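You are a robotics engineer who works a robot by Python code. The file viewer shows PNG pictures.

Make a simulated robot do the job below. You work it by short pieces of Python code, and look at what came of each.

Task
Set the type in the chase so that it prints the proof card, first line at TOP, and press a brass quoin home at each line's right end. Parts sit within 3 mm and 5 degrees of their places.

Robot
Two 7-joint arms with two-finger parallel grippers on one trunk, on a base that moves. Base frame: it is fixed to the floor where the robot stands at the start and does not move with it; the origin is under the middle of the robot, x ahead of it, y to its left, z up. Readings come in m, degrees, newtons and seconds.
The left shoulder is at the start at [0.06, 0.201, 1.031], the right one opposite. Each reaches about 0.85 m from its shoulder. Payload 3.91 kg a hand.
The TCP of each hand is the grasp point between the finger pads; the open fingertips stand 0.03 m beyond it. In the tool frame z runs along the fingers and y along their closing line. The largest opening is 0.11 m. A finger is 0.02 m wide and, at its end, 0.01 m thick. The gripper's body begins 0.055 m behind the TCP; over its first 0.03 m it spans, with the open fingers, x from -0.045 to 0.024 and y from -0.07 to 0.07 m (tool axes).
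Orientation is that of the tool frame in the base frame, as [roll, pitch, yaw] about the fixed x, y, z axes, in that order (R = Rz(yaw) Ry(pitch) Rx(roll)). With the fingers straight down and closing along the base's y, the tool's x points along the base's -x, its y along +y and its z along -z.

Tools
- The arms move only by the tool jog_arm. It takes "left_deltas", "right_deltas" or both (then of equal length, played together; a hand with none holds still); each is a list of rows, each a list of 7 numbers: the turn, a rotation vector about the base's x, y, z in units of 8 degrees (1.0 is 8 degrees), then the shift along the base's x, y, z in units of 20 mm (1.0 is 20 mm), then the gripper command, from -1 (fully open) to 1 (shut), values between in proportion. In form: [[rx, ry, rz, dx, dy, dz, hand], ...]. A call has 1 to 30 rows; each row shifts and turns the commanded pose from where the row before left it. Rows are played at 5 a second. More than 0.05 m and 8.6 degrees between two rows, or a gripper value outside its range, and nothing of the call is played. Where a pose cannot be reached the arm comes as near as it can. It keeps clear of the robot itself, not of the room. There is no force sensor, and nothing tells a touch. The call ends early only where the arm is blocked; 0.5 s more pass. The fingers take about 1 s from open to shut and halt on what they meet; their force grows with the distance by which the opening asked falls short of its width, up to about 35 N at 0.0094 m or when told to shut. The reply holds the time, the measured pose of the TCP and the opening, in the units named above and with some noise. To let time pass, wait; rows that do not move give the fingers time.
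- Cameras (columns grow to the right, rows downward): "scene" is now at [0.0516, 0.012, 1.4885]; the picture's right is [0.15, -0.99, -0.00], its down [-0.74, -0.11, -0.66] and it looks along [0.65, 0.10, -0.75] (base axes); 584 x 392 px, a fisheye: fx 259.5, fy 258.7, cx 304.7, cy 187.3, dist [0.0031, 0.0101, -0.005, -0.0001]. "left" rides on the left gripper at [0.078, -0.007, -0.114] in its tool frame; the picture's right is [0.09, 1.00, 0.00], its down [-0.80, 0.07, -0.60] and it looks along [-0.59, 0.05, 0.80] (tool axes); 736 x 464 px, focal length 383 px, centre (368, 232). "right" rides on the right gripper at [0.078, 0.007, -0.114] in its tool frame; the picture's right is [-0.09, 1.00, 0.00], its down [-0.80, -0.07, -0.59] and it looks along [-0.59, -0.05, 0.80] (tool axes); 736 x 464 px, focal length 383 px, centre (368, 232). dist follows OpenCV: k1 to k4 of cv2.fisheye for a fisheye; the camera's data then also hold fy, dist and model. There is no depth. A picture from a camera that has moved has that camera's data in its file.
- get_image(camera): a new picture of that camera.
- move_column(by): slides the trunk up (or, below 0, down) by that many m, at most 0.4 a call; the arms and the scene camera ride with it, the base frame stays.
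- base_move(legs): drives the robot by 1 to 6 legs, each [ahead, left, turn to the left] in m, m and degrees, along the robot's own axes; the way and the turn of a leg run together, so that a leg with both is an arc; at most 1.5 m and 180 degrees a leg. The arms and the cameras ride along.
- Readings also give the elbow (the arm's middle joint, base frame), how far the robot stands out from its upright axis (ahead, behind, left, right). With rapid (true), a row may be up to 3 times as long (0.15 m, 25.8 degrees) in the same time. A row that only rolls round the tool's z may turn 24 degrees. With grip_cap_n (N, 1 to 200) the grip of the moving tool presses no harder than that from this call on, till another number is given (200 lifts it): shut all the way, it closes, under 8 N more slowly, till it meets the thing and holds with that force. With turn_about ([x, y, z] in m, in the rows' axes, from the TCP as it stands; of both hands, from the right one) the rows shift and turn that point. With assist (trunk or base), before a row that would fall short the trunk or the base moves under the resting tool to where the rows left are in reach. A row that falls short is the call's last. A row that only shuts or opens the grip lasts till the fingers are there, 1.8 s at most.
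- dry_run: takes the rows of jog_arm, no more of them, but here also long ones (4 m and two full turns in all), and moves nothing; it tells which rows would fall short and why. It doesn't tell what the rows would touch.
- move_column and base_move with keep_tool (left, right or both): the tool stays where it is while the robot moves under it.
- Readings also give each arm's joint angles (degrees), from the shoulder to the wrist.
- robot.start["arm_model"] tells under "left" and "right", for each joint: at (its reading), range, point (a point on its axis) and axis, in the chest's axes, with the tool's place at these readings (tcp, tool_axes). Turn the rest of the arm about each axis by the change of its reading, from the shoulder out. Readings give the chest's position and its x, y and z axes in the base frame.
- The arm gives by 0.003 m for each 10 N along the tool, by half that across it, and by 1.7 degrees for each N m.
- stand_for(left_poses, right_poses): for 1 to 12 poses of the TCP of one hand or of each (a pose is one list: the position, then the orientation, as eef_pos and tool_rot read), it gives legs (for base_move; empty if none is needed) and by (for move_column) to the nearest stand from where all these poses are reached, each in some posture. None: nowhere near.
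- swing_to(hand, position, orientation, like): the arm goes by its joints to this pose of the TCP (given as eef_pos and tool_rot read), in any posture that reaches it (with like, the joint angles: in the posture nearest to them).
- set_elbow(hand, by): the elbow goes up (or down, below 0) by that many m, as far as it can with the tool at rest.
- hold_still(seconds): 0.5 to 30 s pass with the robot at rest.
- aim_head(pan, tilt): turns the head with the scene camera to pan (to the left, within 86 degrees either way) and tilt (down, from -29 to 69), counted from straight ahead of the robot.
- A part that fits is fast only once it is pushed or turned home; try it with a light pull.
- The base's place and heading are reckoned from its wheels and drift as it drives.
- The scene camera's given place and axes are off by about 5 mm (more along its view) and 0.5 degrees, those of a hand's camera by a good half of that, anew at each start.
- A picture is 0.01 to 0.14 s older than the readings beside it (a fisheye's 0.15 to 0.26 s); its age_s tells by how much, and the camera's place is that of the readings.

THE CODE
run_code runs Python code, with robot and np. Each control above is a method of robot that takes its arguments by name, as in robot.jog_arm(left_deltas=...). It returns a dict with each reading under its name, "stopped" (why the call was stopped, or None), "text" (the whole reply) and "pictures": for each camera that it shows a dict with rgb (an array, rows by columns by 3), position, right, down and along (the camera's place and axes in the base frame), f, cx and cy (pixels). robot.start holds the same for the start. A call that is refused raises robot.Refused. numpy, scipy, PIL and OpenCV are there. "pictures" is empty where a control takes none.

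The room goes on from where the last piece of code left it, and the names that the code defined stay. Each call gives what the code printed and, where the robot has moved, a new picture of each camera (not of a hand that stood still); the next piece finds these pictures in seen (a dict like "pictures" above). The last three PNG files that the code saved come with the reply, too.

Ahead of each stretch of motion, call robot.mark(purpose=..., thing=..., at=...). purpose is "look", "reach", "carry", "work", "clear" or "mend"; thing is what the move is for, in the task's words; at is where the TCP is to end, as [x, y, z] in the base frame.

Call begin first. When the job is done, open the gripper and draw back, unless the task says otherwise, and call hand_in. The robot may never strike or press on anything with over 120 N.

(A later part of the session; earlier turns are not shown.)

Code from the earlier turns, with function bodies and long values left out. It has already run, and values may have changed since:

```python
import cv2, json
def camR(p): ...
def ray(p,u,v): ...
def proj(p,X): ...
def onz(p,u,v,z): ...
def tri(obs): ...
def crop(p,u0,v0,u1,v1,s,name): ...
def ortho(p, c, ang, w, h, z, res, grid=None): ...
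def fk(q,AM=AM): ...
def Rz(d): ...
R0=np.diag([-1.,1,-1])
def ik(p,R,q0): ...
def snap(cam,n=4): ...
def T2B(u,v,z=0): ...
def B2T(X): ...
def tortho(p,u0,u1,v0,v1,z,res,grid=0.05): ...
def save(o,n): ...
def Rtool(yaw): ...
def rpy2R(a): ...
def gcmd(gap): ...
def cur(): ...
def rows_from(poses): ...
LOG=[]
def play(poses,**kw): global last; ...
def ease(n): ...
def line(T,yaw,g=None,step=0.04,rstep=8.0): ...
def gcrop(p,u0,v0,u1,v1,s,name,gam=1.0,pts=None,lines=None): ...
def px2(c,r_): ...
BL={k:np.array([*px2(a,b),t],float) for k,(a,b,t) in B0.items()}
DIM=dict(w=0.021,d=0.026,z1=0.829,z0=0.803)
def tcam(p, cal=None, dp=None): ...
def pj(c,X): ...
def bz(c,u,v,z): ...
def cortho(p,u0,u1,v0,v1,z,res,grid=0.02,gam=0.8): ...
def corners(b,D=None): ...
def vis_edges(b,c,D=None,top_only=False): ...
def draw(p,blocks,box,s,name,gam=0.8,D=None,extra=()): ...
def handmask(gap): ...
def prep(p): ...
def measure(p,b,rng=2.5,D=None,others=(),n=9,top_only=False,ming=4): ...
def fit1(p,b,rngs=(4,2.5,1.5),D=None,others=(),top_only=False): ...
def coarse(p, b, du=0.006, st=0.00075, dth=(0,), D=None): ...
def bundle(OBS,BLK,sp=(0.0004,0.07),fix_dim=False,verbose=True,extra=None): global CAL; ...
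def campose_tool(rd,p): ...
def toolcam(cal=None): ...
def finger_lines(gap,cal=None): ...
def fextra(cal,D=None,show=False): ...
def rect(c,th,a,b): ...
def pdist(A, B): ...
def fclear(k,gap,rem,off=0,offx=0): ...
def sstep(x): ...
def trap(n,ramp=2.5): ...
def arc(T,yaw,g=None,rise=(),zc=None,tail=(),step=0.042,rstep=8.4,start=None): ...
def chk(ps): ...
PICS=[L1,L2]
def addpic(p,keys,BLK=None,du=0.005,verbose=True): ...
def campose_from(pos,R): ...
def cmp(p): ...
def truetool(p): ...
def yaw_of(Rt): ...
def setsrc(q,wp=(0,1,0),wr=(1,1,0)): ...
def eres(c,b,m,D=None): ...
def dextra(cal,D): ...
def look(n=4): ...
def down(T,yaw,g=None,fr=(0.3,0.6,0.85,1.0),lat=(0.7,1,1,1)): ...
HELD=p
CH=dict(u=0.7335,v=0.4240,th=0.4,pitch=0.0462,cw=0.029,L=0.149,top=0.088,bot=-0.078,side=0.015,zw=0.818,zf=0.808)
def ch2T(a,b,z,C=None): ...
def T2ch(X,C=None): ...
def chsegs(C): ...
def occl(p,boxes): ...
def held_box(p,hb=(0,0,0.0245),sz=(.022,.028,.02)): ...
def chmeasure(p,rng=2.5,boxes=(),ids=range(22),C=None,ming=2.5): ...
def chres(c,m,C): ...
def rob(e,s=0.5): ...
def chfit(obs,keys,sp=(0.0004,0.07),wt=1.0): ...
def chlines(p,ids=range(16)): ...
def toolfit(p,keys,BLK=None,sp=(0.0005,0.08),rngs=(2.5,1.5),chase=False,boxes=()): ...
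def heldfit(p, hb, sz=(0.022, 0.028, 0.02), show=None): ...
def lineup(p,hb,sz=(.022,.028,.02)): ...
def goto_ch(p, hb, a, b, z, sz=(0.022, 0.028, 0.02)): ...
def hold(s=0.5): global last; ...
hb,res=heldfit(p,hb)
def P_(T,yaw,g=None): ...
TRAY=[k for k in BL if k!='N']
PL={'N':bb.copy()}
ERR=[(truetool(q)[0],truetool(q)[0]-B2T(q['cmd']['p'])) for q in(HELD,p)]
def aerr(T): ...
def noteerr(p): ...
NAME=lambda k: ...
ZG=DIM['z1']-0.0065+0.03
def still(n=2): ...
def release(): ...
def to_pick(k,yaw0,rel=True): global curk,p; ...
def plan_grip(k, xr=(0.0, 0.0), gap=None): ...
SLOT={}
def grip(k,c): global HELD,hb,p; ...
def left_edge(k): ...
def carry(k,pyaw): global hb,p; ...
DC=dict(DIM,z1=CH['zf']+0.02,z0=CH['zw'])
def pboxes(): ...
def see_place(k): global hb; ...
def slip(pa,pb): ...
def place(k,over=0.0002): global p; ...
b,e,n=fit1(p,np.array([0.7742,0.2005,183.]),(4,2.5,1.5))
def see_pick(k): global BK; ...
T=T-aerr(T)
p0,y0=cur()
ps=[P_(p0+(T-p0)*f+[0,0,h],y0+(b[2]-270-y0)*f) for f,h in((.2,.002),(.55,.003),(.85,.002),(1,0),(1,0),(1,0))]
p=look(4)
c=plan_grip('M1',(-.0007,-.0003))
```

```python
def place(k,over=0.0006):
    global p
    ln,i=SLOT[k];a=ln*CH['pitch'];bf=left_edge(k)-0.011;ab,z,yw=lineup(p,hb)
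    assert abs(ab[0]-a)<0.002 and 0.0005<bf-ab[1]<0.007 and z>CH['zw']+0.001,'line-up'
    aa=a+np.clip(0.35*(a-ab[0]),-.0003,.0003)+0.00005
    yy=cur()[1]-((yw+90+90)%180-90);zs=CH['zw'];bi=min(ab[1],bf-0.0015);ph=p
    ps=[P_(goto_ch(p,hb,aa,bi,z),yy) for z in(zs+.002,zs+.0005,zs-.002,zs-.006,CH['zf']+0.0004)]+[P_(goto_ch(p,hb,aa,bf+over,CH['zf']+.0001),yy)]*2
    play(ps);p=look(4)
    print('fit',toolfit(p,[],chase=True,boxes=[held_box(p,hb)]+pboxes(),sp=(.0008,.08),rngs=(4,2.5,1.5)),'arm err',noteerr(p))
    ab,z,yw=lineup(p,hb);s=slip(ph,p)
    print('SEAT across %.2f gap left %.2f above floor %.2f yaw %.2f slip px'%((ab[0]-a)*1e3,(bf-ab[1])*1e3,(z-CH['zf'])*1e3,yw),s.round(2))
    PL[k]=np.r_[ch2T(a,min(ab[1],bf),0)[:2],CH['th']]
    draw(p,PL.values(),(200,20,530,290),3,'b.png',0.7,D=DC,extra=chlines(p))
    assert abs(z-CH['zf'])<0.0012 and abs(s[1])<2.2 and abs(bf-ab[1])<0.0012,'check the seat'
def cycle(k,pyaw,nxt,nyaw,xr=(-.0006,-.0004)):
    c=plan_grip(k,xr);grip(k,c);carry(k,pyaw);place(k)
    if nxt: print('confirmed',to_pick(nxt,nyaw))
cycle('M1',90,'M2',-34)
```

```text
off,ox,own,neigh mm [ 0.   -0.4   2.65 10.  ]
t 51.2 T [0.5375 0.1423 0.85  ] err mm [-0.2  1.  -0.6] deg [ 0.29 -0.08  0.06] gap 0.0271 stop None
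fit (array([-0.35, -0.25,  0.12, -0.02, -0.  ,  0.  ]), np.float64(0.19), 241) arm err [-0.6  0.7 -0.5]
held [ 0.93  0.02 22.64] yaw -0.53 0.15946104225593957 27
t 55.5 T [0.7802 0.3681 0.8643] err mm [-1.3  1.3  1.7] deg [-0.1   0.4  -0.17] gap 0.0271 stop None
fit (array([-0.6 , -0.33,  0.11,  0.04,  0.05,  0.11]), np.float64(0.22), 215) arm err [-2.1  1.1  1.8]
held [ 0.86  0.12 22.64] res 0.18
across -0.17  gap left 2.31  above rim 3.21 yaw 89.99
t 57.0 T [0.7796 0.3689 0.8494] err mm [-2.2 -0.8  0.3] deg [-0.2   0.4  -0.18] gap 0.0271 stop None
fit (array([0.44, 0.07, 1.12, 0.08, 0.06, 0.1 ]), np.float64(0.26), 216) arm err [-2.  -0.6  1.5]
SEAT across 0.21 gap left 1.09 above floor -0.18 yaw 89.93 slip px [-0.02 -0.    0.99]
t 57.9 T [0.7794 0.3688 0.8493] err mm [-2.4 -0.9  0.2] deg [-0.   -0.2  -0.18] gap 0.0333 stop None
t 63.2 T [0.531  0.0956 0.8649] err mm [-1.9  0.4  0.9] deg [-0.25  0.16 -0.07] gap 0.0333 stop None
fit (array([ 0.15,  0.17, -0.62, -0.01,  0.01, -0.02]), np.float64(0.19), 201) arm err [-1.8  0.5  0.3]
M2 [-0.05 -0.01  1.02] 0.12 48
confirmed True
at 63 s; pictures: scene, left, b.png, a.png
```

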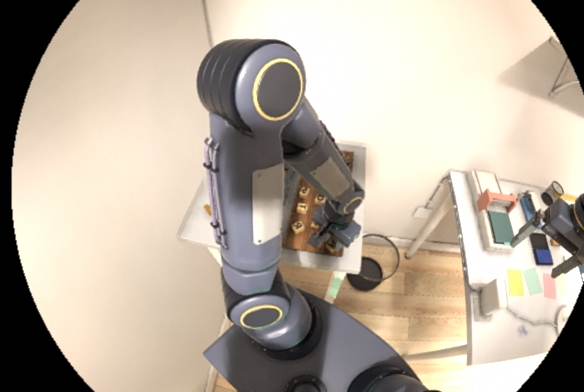

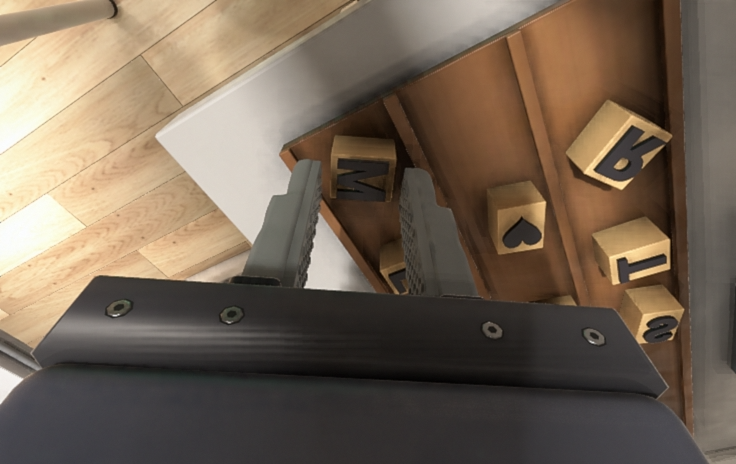

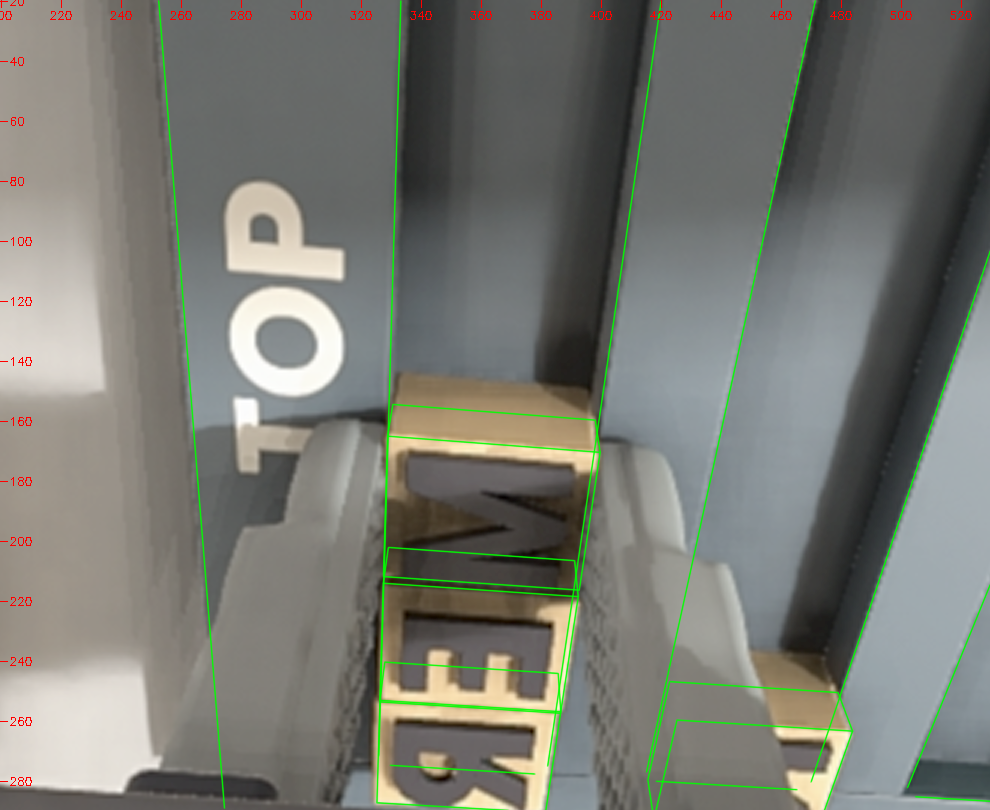

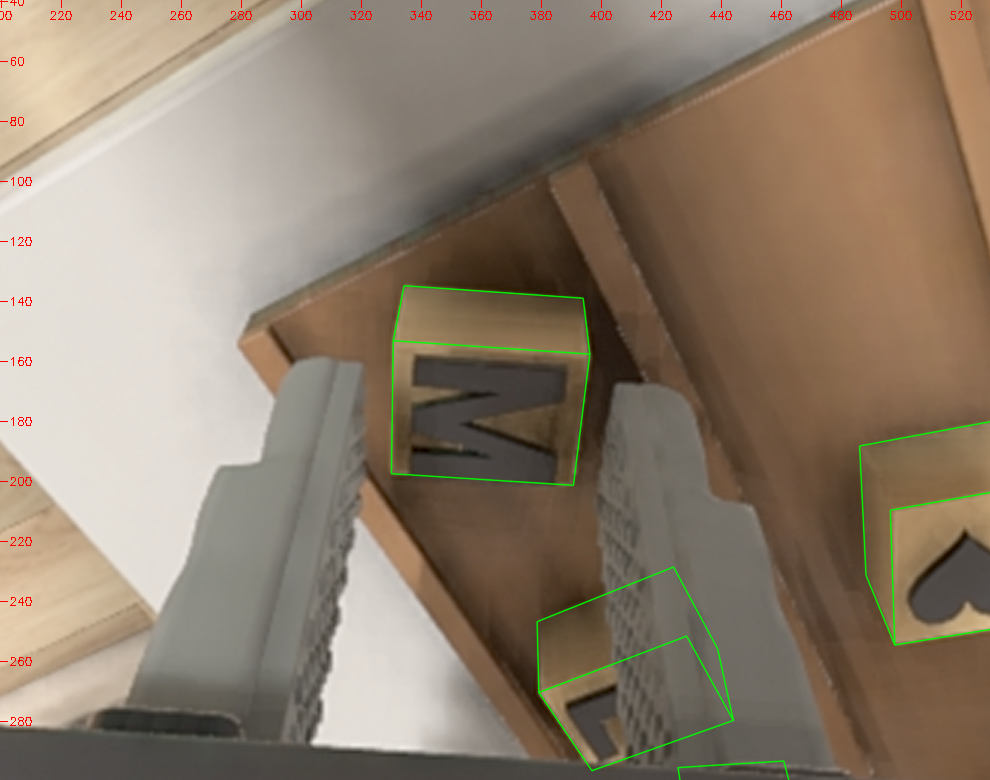

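```python
def left_edge(k):
    ln,i=SLOT[k];prev=[o for o in PL if SLOT[o]==(ln,i-1)]
    return min(-0.022*i,T2ch(PL[prev[0]][:2])[1]-0.011) if prev else 0.
def place(k,over=0.0011):
    global p
    ln,i=SLOT[k];a=ln*CH['pitch'];bl=left_edge(k)-0.011;bf=-0.022*i-0.011;ab,z,yw=lineup(p,hb)
    assert abs(ab[0]-a)<0.002 and 0.0003<bl-ab[1]<0.007 and z>CH['zw']+0.001,'line-up'
    aa=a+np.clip(0.35*(a-ab[0]),-.0003,.0003)+0.00005
    yy=cur()[1]-((yw+90+90)%180-90);zs=CH['zw'];bi=min(ab[1],bl-0.0018);ph=p
    ps=[P_(goto_ch(p,hb,aa,bi,z),yy) for z in(zs+.002,zs+.0005,zs-.002,zs-.006,CH['zf']+0.0012)]+[P_(goto_ch(p,hb,aa,bf+over,CH['zf']+z),yy) for z in(.0008,.0002)]
    play(ps+ps[-1:]);p=look(4)
    print('fit',toolfit(p,[],chase=True,boxes=[held_box(p,hb)]+pboxes(),sp=(.0008,.08),rngs=(4,2.5,1.5)),'arm err',noteerr(p))
    ab,z,yw=lineup(p,hb);s=slip(ph,p)
    print('SEAT across %.2f gap left %.2f above floor %.2f yaw %.2f slip px'%((ab[0]-a)*1e3,(bf-ab[1])*1e3,(z-CH['zf'])*1e3,yw),s.round(2))
    PL[k]=np.r_[ch2T(a,min(ab[1],bf),0)[:2],CH['th']]
    for o in PL:
        if SLOT[o][0]==ln and o!=k:
            q=T2ch(PL[o][:2]);PL[o][:2]=ch2T(q[0],max(q[1],min(ab[1],bf)+0.022*(i-SLOT[o][1])),0)[:2]
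    draw(p,PL.values(),(200,20,530,290),3,'b.png',0.7,D=DC,extra=chlines(p))
    assert abs(z-CH['zf'])<0.0012 and abs(s[1])<2.2 and abs(bf-ab[1])<0.0015,'check the seat'
cycle('M2',-90,'U',-100)
```

```text
off,ox,own,neigh mm [ 0.   -0.4   2.65 10.  ]
t 64.8 T [0.5316 0.0958 0.8507] err mm [-2.3  1.   0. ] deg [ 0.12 -0.19 -0.08] gap 0.0271 stop None
fit (array([ 0.18, -0.37,  0.1 , -0.02, -0.01, -0.01]), np.float64(0.17), 139) arm err [-2.1  0.6  0.2]
held [ 0.04  0.07 23.38] yaw -0.33 0.12035968955533241 24
t 68.7 T [0.7797 0.3437 0.8619] err mm [-1.3  0.8 -1.4] deg [-0.2   0.    0.03] gap 0.0271 stop None
fit (array([-1.18, -0.16,  0.34, -0.03,  0.1 ,  0.04]), np.float64(0.25), 209) arm err [-2.6  0.6 -1.1]
held [-0.71  0.1  23.38] res 0.34
across -0.60  gap left 3.62  above rim 0.28 yaw -89.93
Traceback (most recent call last):
  File "code37", line 22, in <module>
    cycle('M2',-90,'U',-100)
    ~~~~~^^^^^^^^^^^^^^^^^^^
  File "code36", line 17, in cycle
    c=plan_grip(k,xr);grip(k,c);carry(k,pyaw);place(k)
                                              ~~~~~^^^
  File "code37", line 8, in place
    assert abs(ab[0]-a)<0.002 and 0.0003<bl-ab[1]<0.007 and z>CH['zw']+0.001,'line-up'
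           ^^^^^^^^^^^^^^^^^^^^^^^^^^^^^^^^^^^^^^^^^^^^^^^^^^^^^^^^^^^^^^^^^
AssertionError: line-up
at 69 s; pictures: scene, left, a.png
```

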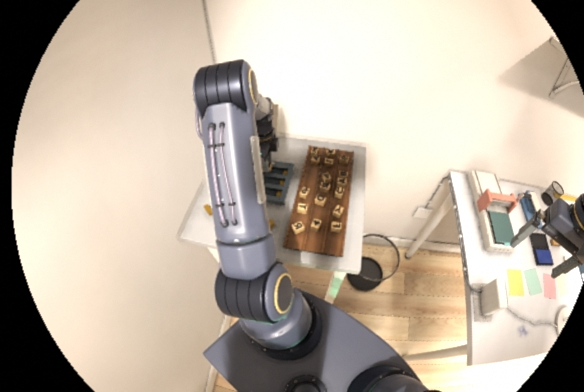

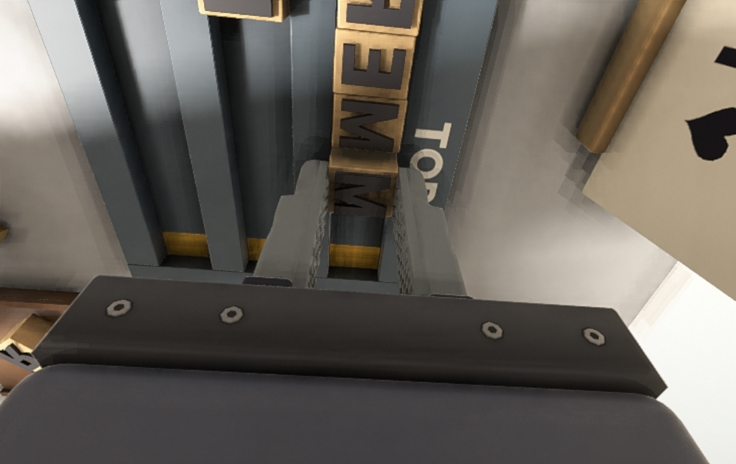

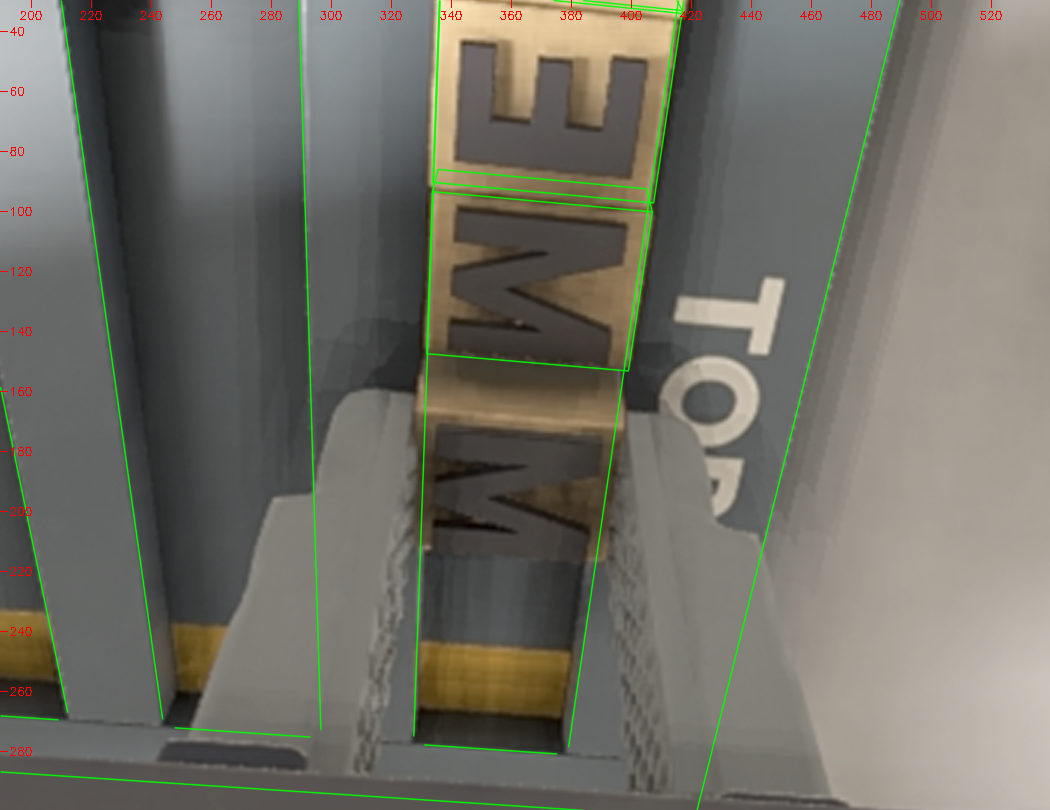

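```python
hb=np.array([0.00004,0.00007,0.02338]);print(slip(HELD,p))
for x in LOG[-8:]: print(x['clock'],x['chest position'],x['trunk travel left (down, up)'],x['left_joint angles'])
print(last['text'])
print(lineup(p,hb))
a=gcrop(HELD,300,130,430,240,4.5,None,.7);b=gcrop(p,300,130,430,240,4.5,None,.7);save(np.hstack([a,b]),'a.png')
```

```text
[-0.2814 -0.0634  0.8302]
49.4 [0.183, 0.0206, 1.0306] [-0.475, 0.115] [-45.1, 25.7, -59.1, 137.8, 4.7, 24.4, 92.8]
51.2 [0.183, 0.0206, 1.0306] [-0.475, 0.115] [-40.0, 27.8, -54.6, 137.9, 6.5, 21.4, 90.1]
55.5 [0.183, 0.0215, 1.0307] [-0.475, 0.115] [15.0, 38.7, -48.4, 83.9, 20.0, 52.8, 58.6]
57.0 [0.183, 0.0215, 1.0308] [-0.475, 0.115] [16.5, 40.2, -47.4, 83.8, 21.0, 51.4, 57.8]
57.9 [0.1831, 0.0215, 1.0307] [-0.475, 0.115] [16.3, 39.9, -47.4, 84.3, 21.0, 50.7, 57.7]
63.2 [0.1829, 0.0218, 1.0304] [-0.475, 0.115] [-26.8, 21.8, -27.0, 134.7, -21.8, 28.0, 19.0]
64.8 [0.1829, 0.0217, 1.0303] [-0.475, 0.115] [-27.8, 25.2, -29.1, 135.0, -20.3, 24.2, 18.7]
68.7 [0.1839, 0.0206, 1.0309] [-0.475, 0.115] [30.4, 31.6, -18.2, 85.8, -5.9, 49.8, -100.6]
clock: 68.7
left_eef_pos: [0.8511, 0.0414, 0.8619]
left_tool_rot: [180.0, 0.2, 68.7]
left_finger_gap: 0.0271
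left_joint angles: [30.4, 31.6, -18.2, 85.8, -5.9, 49.8, -100.6]
left_elbow: [0.6173, 0.0873, 1.2716]
right_eef_pos: [0.2673, -0.4153, 1.1466]
right_tool_rot: [-179.9, -0.1, 127.4]
right_finger_gap: 0.11
right_joint angles: [-5.3, 7.6, 14.7, 88.9, -20.7, 90.9, 21.0]
right_elbow: [-0.0016, -0.2523, 1.3481]
left joints allow a turn about the tool's z of: [90.0, -320.0]
trunk travel left (down, up): [-0.475, 0.115]
robot x, y, heading: [0.1806, 0.0212, -52.7]
stands out: [0.453, 0.287, 0.632, 0.384]
chest position: [0.1839, 0.0206, 1.0309]
chest axes: [[0.6103, -0.7922, -0.0015], [0.7922, 0.6103, -0.0007], [0.0015, -0.0008, 1.0]]
head pan, tilt: [42.0, 51.9]
(array([ 0.0455, -0.081 ]), np.float64(0.8189017040302297), np.float64(-89.92818493070372))
at 69 s; pictures: a.png
```

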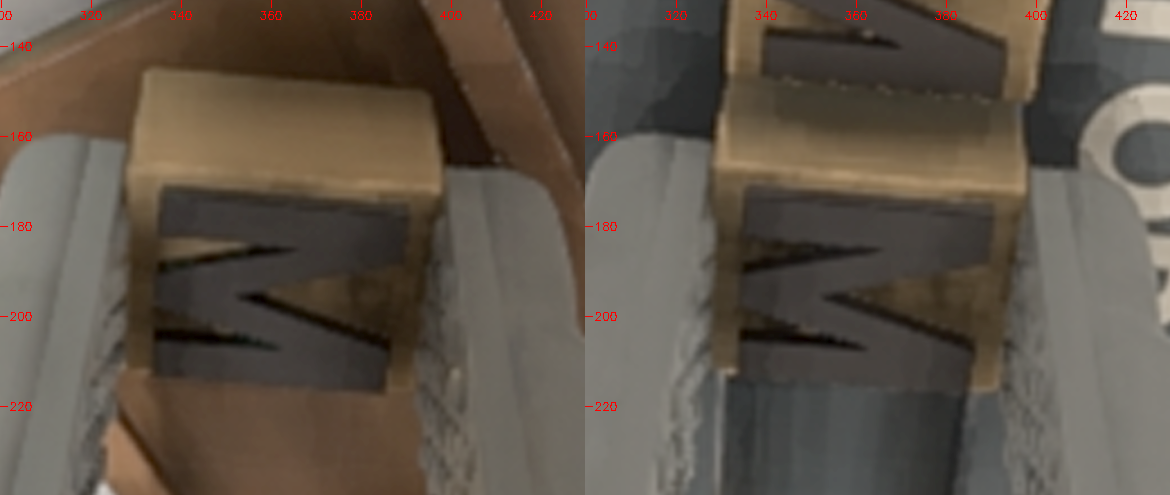

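```python
def see_place(k):
    global hb
    print('fit',toolfit(p,[],chase=True,boxes=[held_box(p,hb)]+pboxes(),sp=(.0008,.08),rngs=(4,2.5,1.5)),'arm err',noteerr(p))
    s=slip(HELD,p);print('slip since grasp px',s.round(2));hb=np.array([hb[0],0.00005,hb[2]])
    ab,z,yw=lineup(p,hb);ln,i=SLOT[k]
    print('across %.2f  gap left %.2f  above rim %.2f yaw %.2f'%((ab[0]-ln*CH['pitch'])*1e3,(left_edge(k)-0.011-ab[1])*1e3,(z-CH['zw'])*1e3,yw))
    draw(p,PL.values(),(190,30,540,300),3,'c.png',0.7,D=DC,extra=chlines(p))
    assert abs(s[1])<1.5 and s[2]>0.5,'moved in the grip?'
def carry(k,pyaw):
    global p,hb
    ln,i=SLOT[k];p0,y0=cur()
    assert abs((y0-BL[k][2]-pyaw+180)%360-180)<5,(y0,BL[k][2])
    yaw=pyaw+CH['th'];Rt=Rz(yaw)@R0
    T=ch2T(ln*CH['pitch'],left_edge(k)-0.011-0.0033,CH['zw']+0.0042)-Rt@(hb+[0,0,.02]);Tf=T-[0,0,.0145];T=T-aerr(T)
    ps=arc(T,yaw,rise=(0.008,0.022,0.034),zc=ZG+0.048,tail=(0.021,0.011,0.003));ps+=[ps[-1]]*(2 if len(ps)<30 else 0)
    if 30<len(ps)<33: ps=ps[:30]
    chk(ps);robot.mark(purpose='carry',thing=NAME(k),at=T2B(*Tf).tolist())
    play(ps);p=look(6);see_place(k)
def place(k,over=0.0011):
    global p
    ln,i=SLOT[k];a=ln*CH['pitch'];bl=left_edge(k)-0.011;bf=-0.022*i-0.011;ab,z,yw=lineup(p,hb)
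    assert abs(ab[0]-a)<0.002 and 0.0003<bl-ab[1]<0.007 and z>CH['zw'],'line-up'
    aa=a+np.clip(0.35*(a-ab[0]),-.0003,.0003)+0.00005
    yy=cur()[1]-((yw+90+90)%180-90);zs=CH['zw'];bi=min(ab[1],bl-0.0018);ph=p
    ps=[P_(goto_ch(p,hb,aa,bi,z),yy) for z in(max(zs+.001,min(z,zs+.0028)),zs+.0007,zs-.002,zs-.006,CH['zf']+0.0012)]+[P_(goto_ch(p,hb,aa,bf+over,CH['zf']+z),yy) for z in(.0008,.0002)]
    play(ps+ps[-1:]);p=look(4)
    print('fit',toolfit(p,[],chase=True,boxes=[held_box(p,hb)]+pboxes(),sp=(.0008,.08),rngs=(4,2.5,1.5)),'arm err',noteerr(p))
    ab,z,yw=lineup(p,hb);s=slip(ph,p)
    print('SEAT across %.2f gap left %.2f above floor %.2f yaw %.2f slip px'%((ab[0]-a)*1e3,(bf-ab[1])*1e3,(z-CH['zf'])*1e3,yw),s.round(2))
    PL[k]=np.r_[ch2T(a,min(ab[1],bf),0)[:2],CH['th']]
    for o in PL:
        if SLOT[o][0]==ln and o!=k:
            q=T2ch(PL[o][:2]);PL[o][:2]=ch2T(q[0],max(q[1],min(ab[1],bf)+0.022*(i-SLOT[o][1])),0)[:2]
    draw(p,PL.values(),(200,20,530,290),3,'b.png',0.7,D=DC,extra=chlines(p))
    assert abs(z-CH['zf'])<0.0015 and abs(s[1])<2.2 and abs(bf-ab[1])<0.0015,'check the seat'
place('M2');print(to_pick('U',-100));plan_grip('U',(-.0006,-.0004))
```

```text
t 70.3 T [0.7811 0.3477 0.8534] err mm [-0.9 -0.2  0.6] deg [-0.3  0.   0. ] gap 0.0271 stop None
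fit (array([-1.55,  0.01,  0.1 , -0.02,  0.08,  0.  ]), np.float64(0.22), 184) arm err [-2.6 -0.2  0.7]
SEAT across 0.33 gap left -0.20 above floor 1.98 yaw -90.02 slip px [-0.03  0.02  0.94]
Traceback (most recent call last):
  File "code39", line 37, in <module>
    place('M2');print(to_pick('U',-100));plan_grip('U',(-.0006,-.0004))
    ~~~~~^^^^^^
  File "code39", line 36, in place
    assert abs(z-CH['zf'])<0.0015 and abs(s[1])<2.2 and abs(bf-ab[1])<0.0015,'check the seat'
           ^^^^^^^^^^^^^^^^^^^^^^^^^^^^^^^^^^^^^^^^^^^^^^^^^^^^^^^^^^^^^^^^^
AssertionError: check the seat
at 70 s; pictures: scene, left, b.png
```

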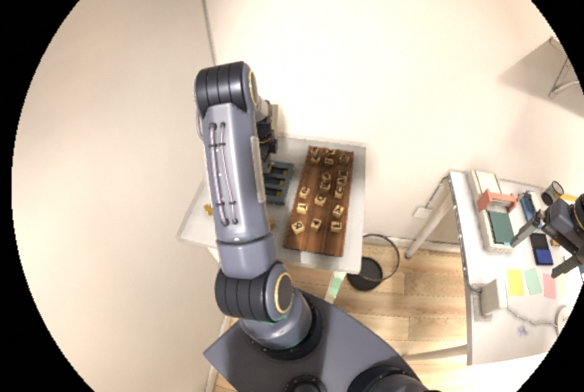

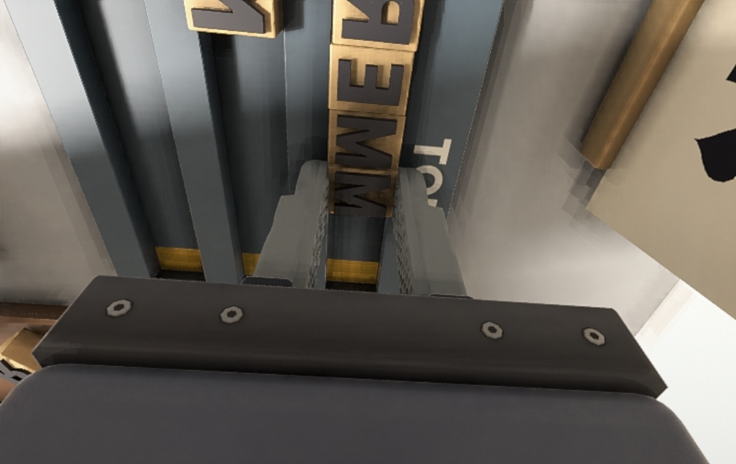

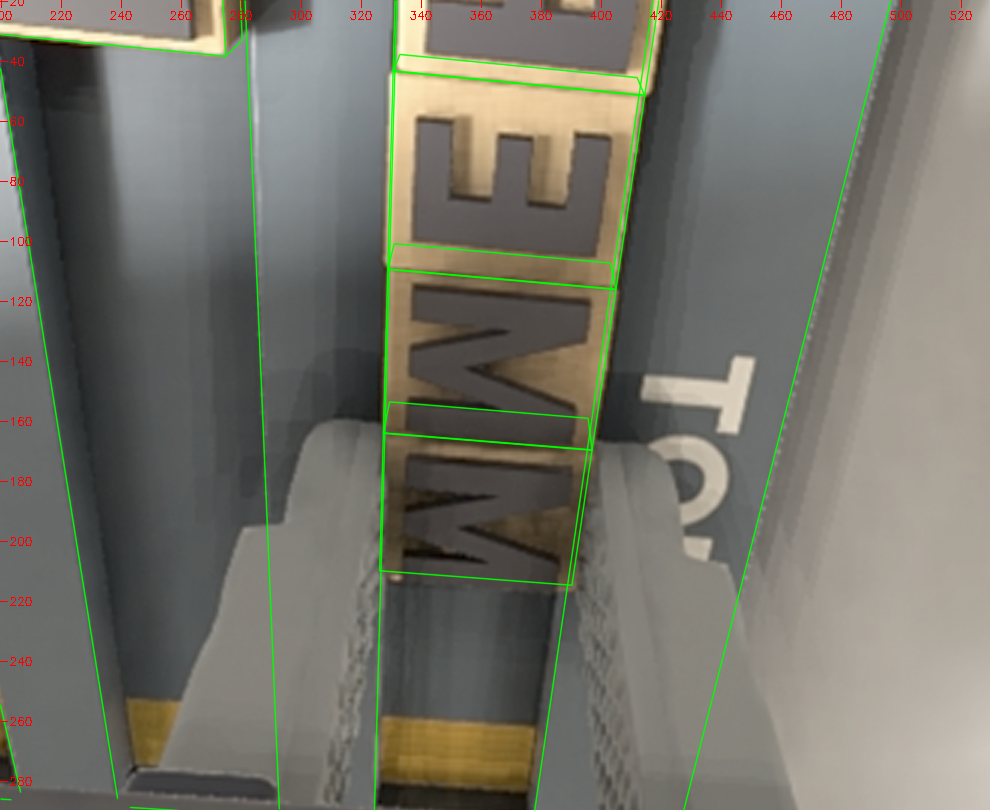

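```python
def finish(k):
    ab,z,yw=lineup(p,hb);dz=z-CH['zf']
    if dz>0.0008:
        p0,y0=cur();play([P_(p0-[0,0,dz+0.0002],y0)])
finish('M2');print(to_pick('U',-100));c=plan_grip('U',(-.0006,-.0004))
```

```text
t 70.8 T [0.7798 0.3468 0.8518] err mm [-2.2 -1.1  1.2] deg [-0.3  0.   0. ] gap 0.0271 stop None
t 72.4 T [0.7795 0.3484 0.8515] err mm [-2.5  0.5  0.9] deg [ 0.1  0.2 -0.1] gap 0.0333 stop None
t 75.8 T [0.7209 0.0926 0.8634] err mm [-1.8 -0.9  0.3] deg [ 0.2  -0.04 -0.23] gap 0.0333 stop None
fit (array([ 0.13,  1.15, -0.44,  0.01,  0.04,  0.11]), np.float64(0.17), 448) arm err [-1.6  0.3 -0.2]
R2 [-0.   -0.06 -0.83] 0.13 54
A2 [ 0.09 -0.09 -0.96] 0.12 47
U [ 0.18  0.07 -0.67] 0.13 48
True
off,ox,own,neigh mm [-0.5  -0.6   2.15  1.83]
at 76 s; pictures: scene, left, a.png
```

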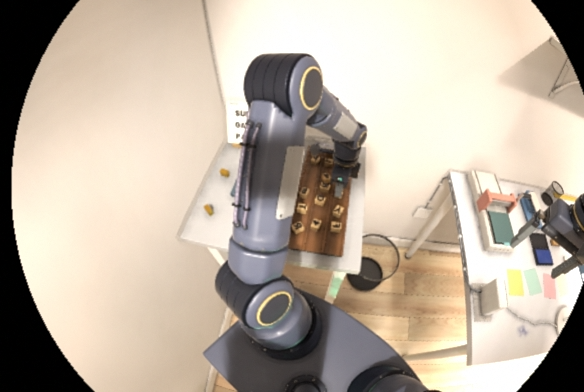

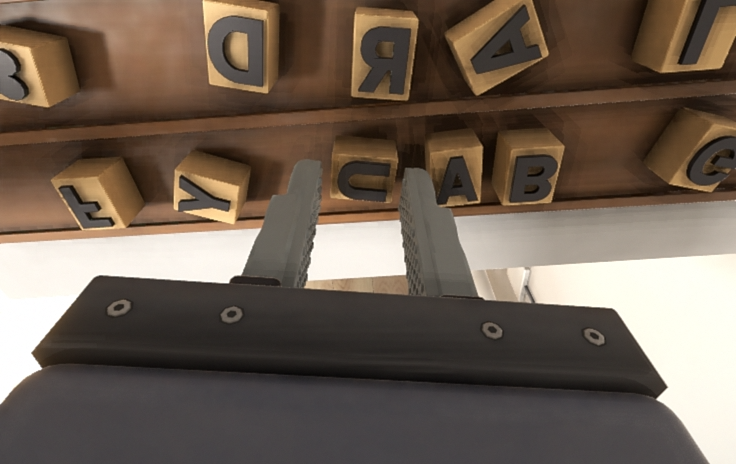

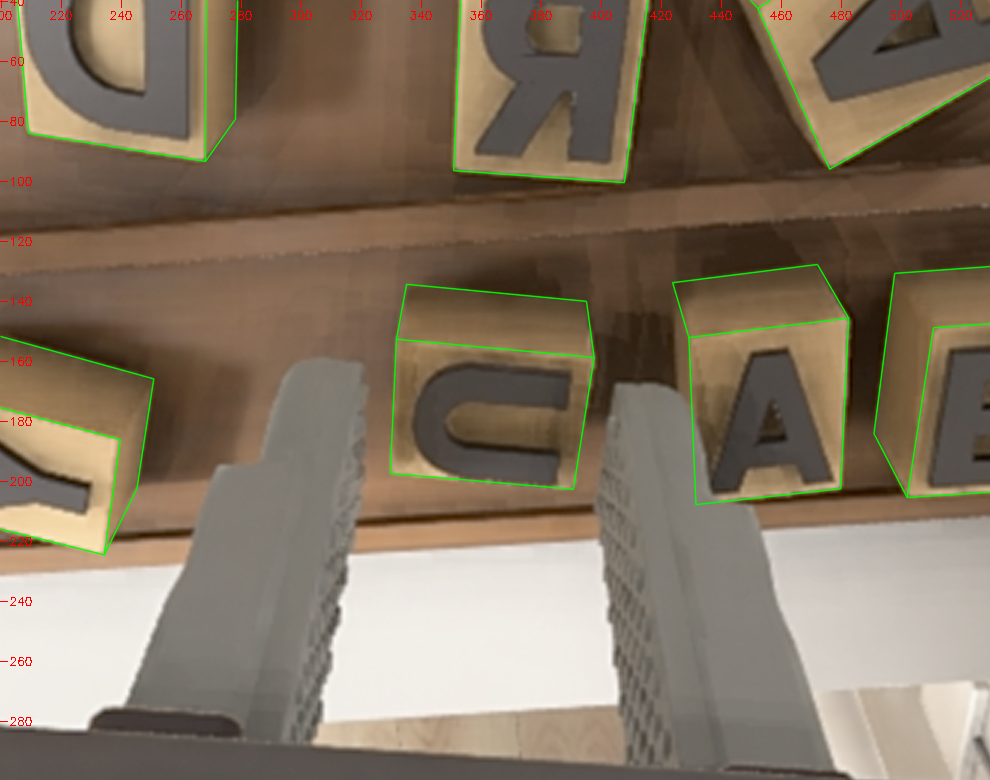

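```python
def place(k,over=0.0011):
    global p
    ln,i=SLOT[k];a=ln*CH['pitch'];bl=left_edge(k)-0.011;bf=-0.022*i-0.011;ab,z,yw=lineup(p,hb)
    assert abs(ab[0]-a)<0.002 and 0.0003<bl-ab[1]<0.007 and z>CH['zw'],'line-up'
    aa=a+np.clip(0.3*(a-ab[0]),-.0002,.0002)
    ez=np.clip(0.6*(0.0013-ERR[-1][1][2]),0,.0015)   # a low hover tends to come back up
    yy=cur()[1]-((yw+90+90)%180-90);zs=CH['zw'];bi=min(ab[1],bl-0.0018);ph=p
    ps=[P_(goto_ch(p,hb,aa,bi,z),yy) for z in(max(zs+.001,min(z,zs+.0028)),zs+.0007,zs-.002,zs-.006,CH['zf']+0.0012-ez)]+[P_(goto_ch(p,hb,aa,bf+over,CH['zf']+z-ez),yy) for z in(.0007,0.)]
    play(ps+ps[-1:]);p=look(4)
    print('fit',toolfit(p,[],chase=True,boxes=[held_box(p,hb)]+pboxes(),sp=(.0008,.08),rngs=(4,2.5,1.5)),'arm err',noteerr(p))
    ab,z,yw=lineup(p,hb);s=slip(ph,p)
    print('SEAT across %.2f gap left %.2f above floor %.2f yaw %.2f slip px'%((ab[0]-a)*1e3,(bf-ab[1])*1e3,(z-CH['zf'])*1e3,yw),s.round(2))
    PL[k]=np.r_[ch2T(a,min(ab[1],bf),0)[:2],CH['th']]
    for o in PL:
        if SLOT[o][0]==ln and o!=k:
            q=T2ch(PL[o][:2]);PL[o][:2]=ch2T(q[0],max(q[1],min(ab[1],bf)+0.022*(i-SLOT[o][1])),0)[:2]
    draw(p,PL.values(),(200,20,530,290),3,'b.png',0.7,D=DC,extra=chlines(p))
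    assert -0.0015<z-CH['zf']<0.0028 and abs(s[1])<2.2 and abs(bf-ab[1])<0.0018,'check the seat'
    finish(k)
cycle('U',-90,'S',-106)
def face(p,b,z,res=0.00005,w=.026,h=.032):
    c=tcam(p);ii,jj=np.meshgrid(np.arange(int(w/res)),np.arange(int(h/res)))
    xy=np.stack([h/2-(jj+.5)*res,w/2-(ii+.5)*res],-1)@Rz(b[2])[:2,:2].T+b[:2]
    q=pj(c,np.dstack([xy,np.full(ii.shape,z)])).astype(np.float32);return cv2.remap(p['rgb'],q[...,0],q[...,1],cv2.INTER_CUBIC)
cand=[q for q in PICS if 'dp' in q and (lambda x:20<x[0]<716 and 40<x[1]<150)(pj(tcam(q),np.r_[BL['S'][:2],.828])) and np.linalg.norm(tcam(q)[0]-np.r_[BL['S'][:2],.828])<0.2]
print(len(cand))
f1=face(p,BK['S'],DIM['z1']+.0012);f2=face(cand[0],BL['S'],DIM['z1']+.0012)
save(np.hstack([f1,f2,f2[::-1,::-1]]),'c.png')
```

```text
off,ox,own,neigh mm [-0.5  -0.6   2.15  1.83]
t 77.6 T [0.7208 0.0925 0.8528] err mm [-1.7 -0.4  1.7] deg [-0.31 -0.04 -0.05] gap 0.027 stop None
fit (array([ 0.31,  0.69, -0.82,  0.02,  0.03,  0.08]), np.float64(0.18), 422) arm err [-1.3  0.3  0.8]
held [ 0.55 -0.05 24.52] yaw 0.37 0.1504183558921412 32
t 80.9 T [0.78   0.3224 0.8662] err mm [-1.4  1.3 -0.9] deg [-0.1   0.    0.03] gap 0.027 stop None
fit (array([-1.4 , -1.04,  0.16, -0.05,  0.1 ,  0.04]), np.float64(0.23), 207) arm err [-3.   0.2 -0.7]
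slip since grasp px [-0.15  0.04  0.95]
across -0.48  gap left 3.58  above rim 3.28 yaw -89.94
t 82.6 T [0.7804 0.3252 0.8526] err mm [-1.6 -0.6  0.4] deg [-0.4   0.   -0.01] gap 0.027 stop None
fit (array([-1.24, -0.25,  0.29, -0.01,  0.07,  0.04]), np.float64(0.2), 189) arm err [-3.  -0.9  0.7]
SEAT across 0.18 gap left 0.15 above floor 0.21 yaw -89.97 slip px [-0.23  0.12  0.81]
t 83.4 T [0.7793 0.3272 0.8534] err mm [-2.7  1.4  1.2] deg [0.1  0.2  0.09] gap 0.0331 stop None
t 85.9 T [0.7001 0.2028 0.8636] err mm [-2.9  0.3  0.5] deg [-0.03 -0.1   0.1 ] gap 0.0331 stop None
fit (array([ 0.79, -0.3 , -0.47,  0.02, -0.  , -0.02]), np.float64(0.16), 255) arm err [-2.1  0.1  0. ]
S [-0.15  0.15 -0.58] 0.14 43
confirmed True
4
at 86 s; pictures: scene, left, b.png, a.png, c.png
```

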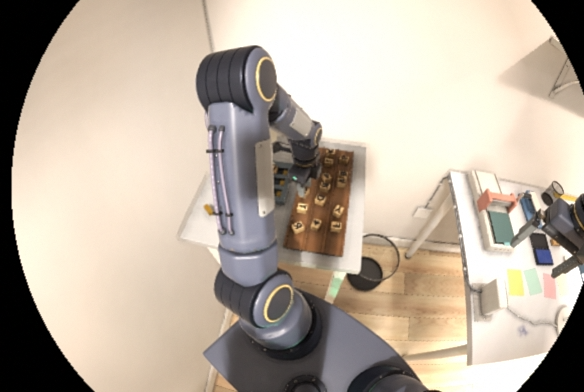

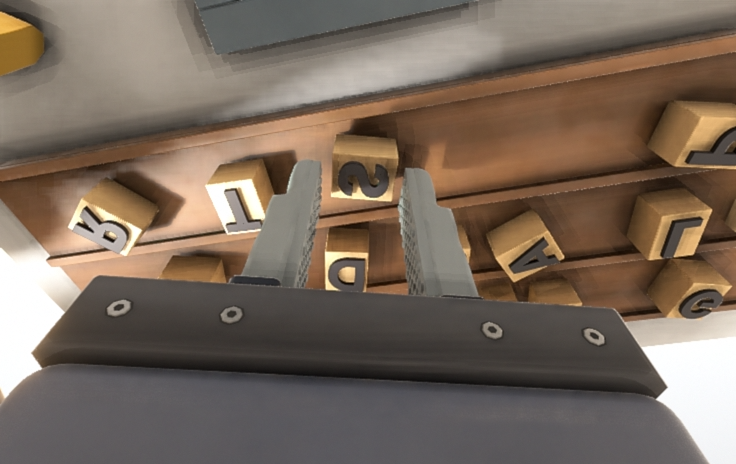

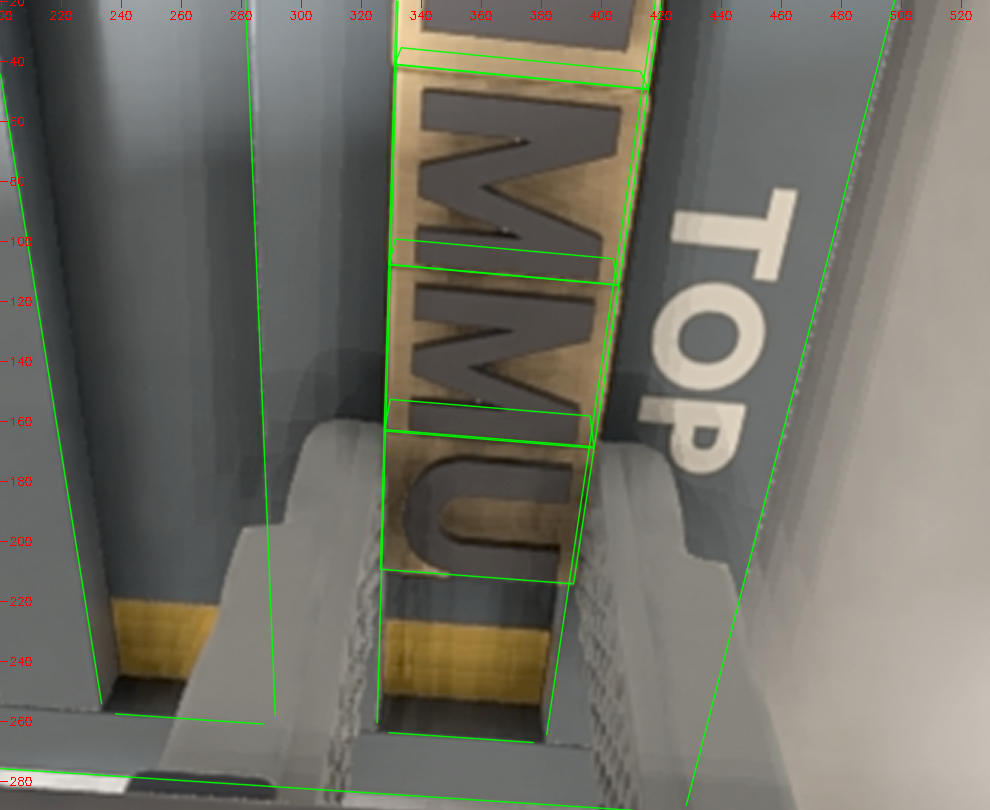

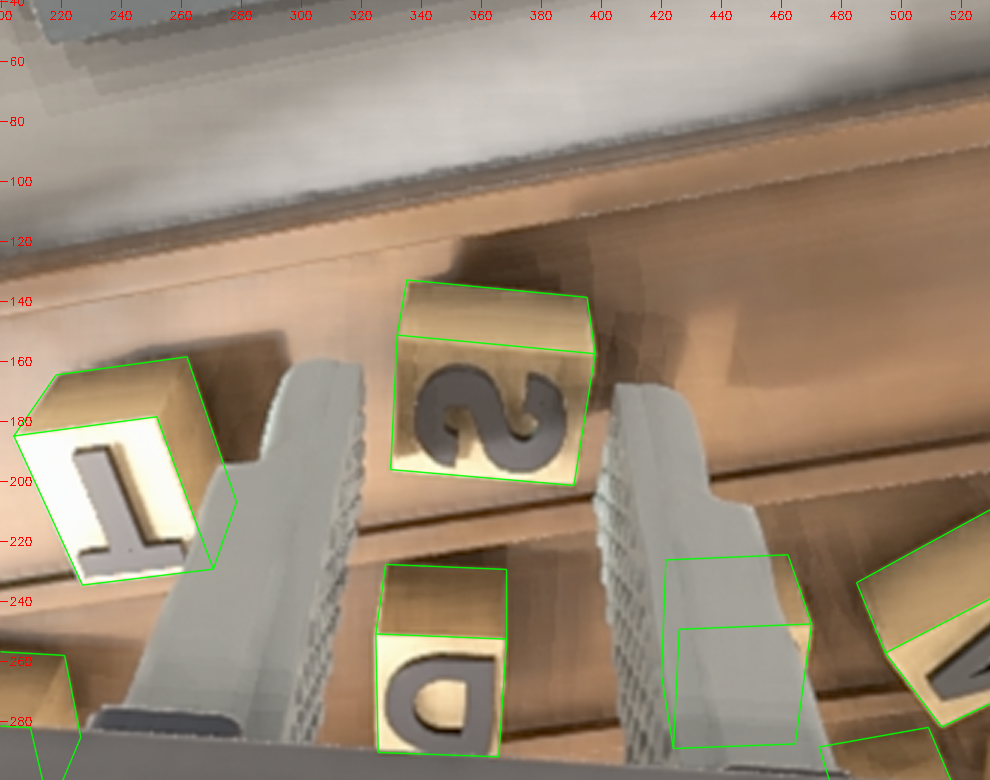

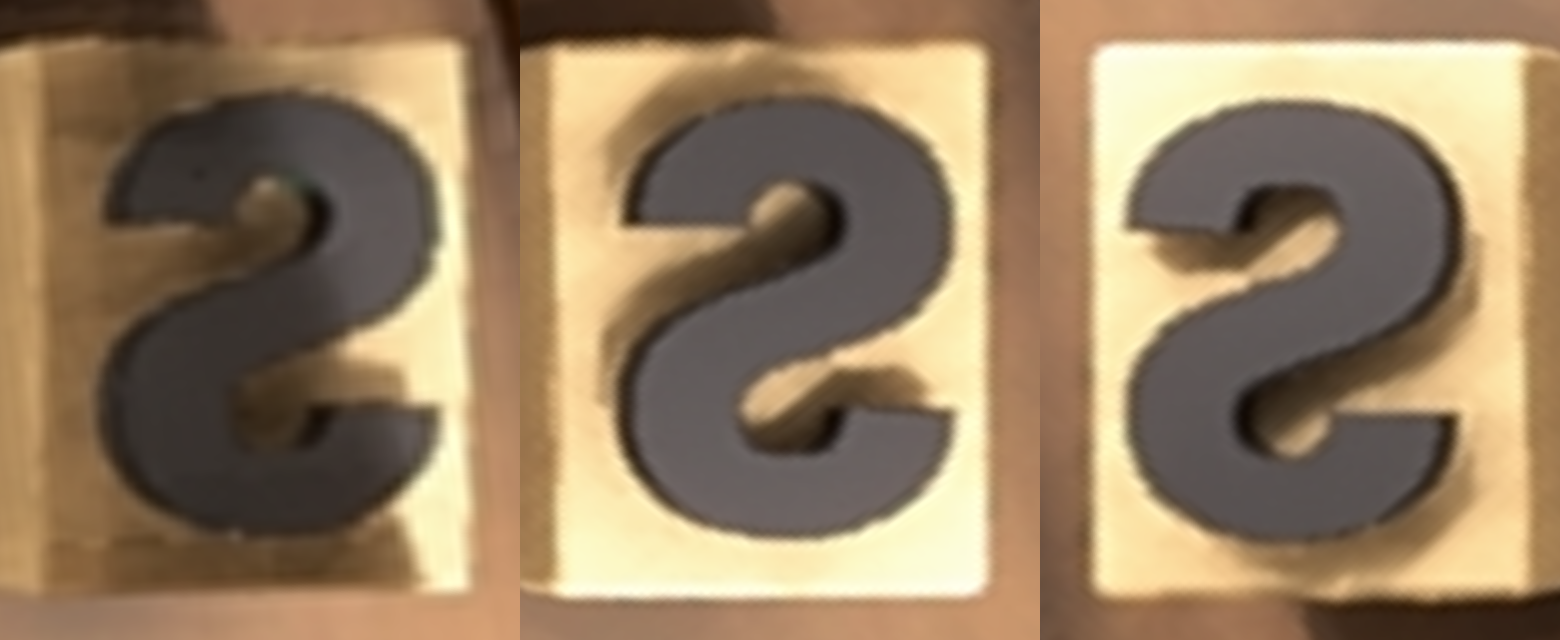

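```python
cycle('S',-90,'H',-106)
```

```text
off,ox,own,neigh mm [ 0.   -0.4   2.55 10.  ]
t 87.5 T [0.7005 0.2031 0.8497] err mm [-3.1  0.9 -1.2] deg [0.03 0.1  0.06] gap 0.0273 stop None
fit (array([ 0.92,  0.13,  0.3 ,  0.  , -0.02, -0.02]), np.float64(0.15), 202) arm err [-2.2  1.  -0.9]
held [-0.61 -0.14 22.55] yaw -0.24 0.08586490404757172 29
t 90.0 T [0.7792 0.3008 0.8661] err mm [-2.5  0.2  0.8] deg [-0.1  -0.2  -0.37] gap 0.0272 stop None
fit (array([-0.7 ,  0.06, -0.11,  0.01,  0.07,  0.03]), np.float64(0.19), 179) arm err [-3.3  0.3  0.6]
slip since grasp px [-0.01  0.02  0.9 ]
across -0.30  gap left 2.93  above rim 4.80 yaw -90.24
t 91.7 T [0.7793 0.3051 0.8507] err mm [-2.7  0.3  1. ] deg [-0.2  -0.1  -0.11] gap 0.0272 stop None
fit (array([-0.4 , -0.79, -0.  , -0.02,  0.06,  0.08]), np.float64(0.2), 187) arm err [-3.1 -0.5  1. ]
SEAT across 0.26 gap left -0.13 above floor 0.00 yaw -89.76 slip px [ 0.05 -0.14  0.93]
t 92.5 T [0.7784 0.3062 0.8489] err mm [-3.7  1.4 -0.8] deg [-0.2   0.   -0.11] gap 0.0331 stop None
t 95.4 T [0.5896 0.15   0.8652] err mm [-4.   0.1  1.8] deg [ 0.08  0.29 -0.1 ] gap 0.0331 stop None
fit (array([ 1.86,  1.07, -0.49,  0.03, -0.05,  0.03]), np.float64(0.15), 289) arm err [-2.   1.2  1.2]
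R3 [-0.04 -0.06 -0.23] 0.16 63
H [-0.05  0.09 -0.53] 0.14 53
confirmed True
at 95 s; pictures: scene, left, c.png, b.png, a.png
```

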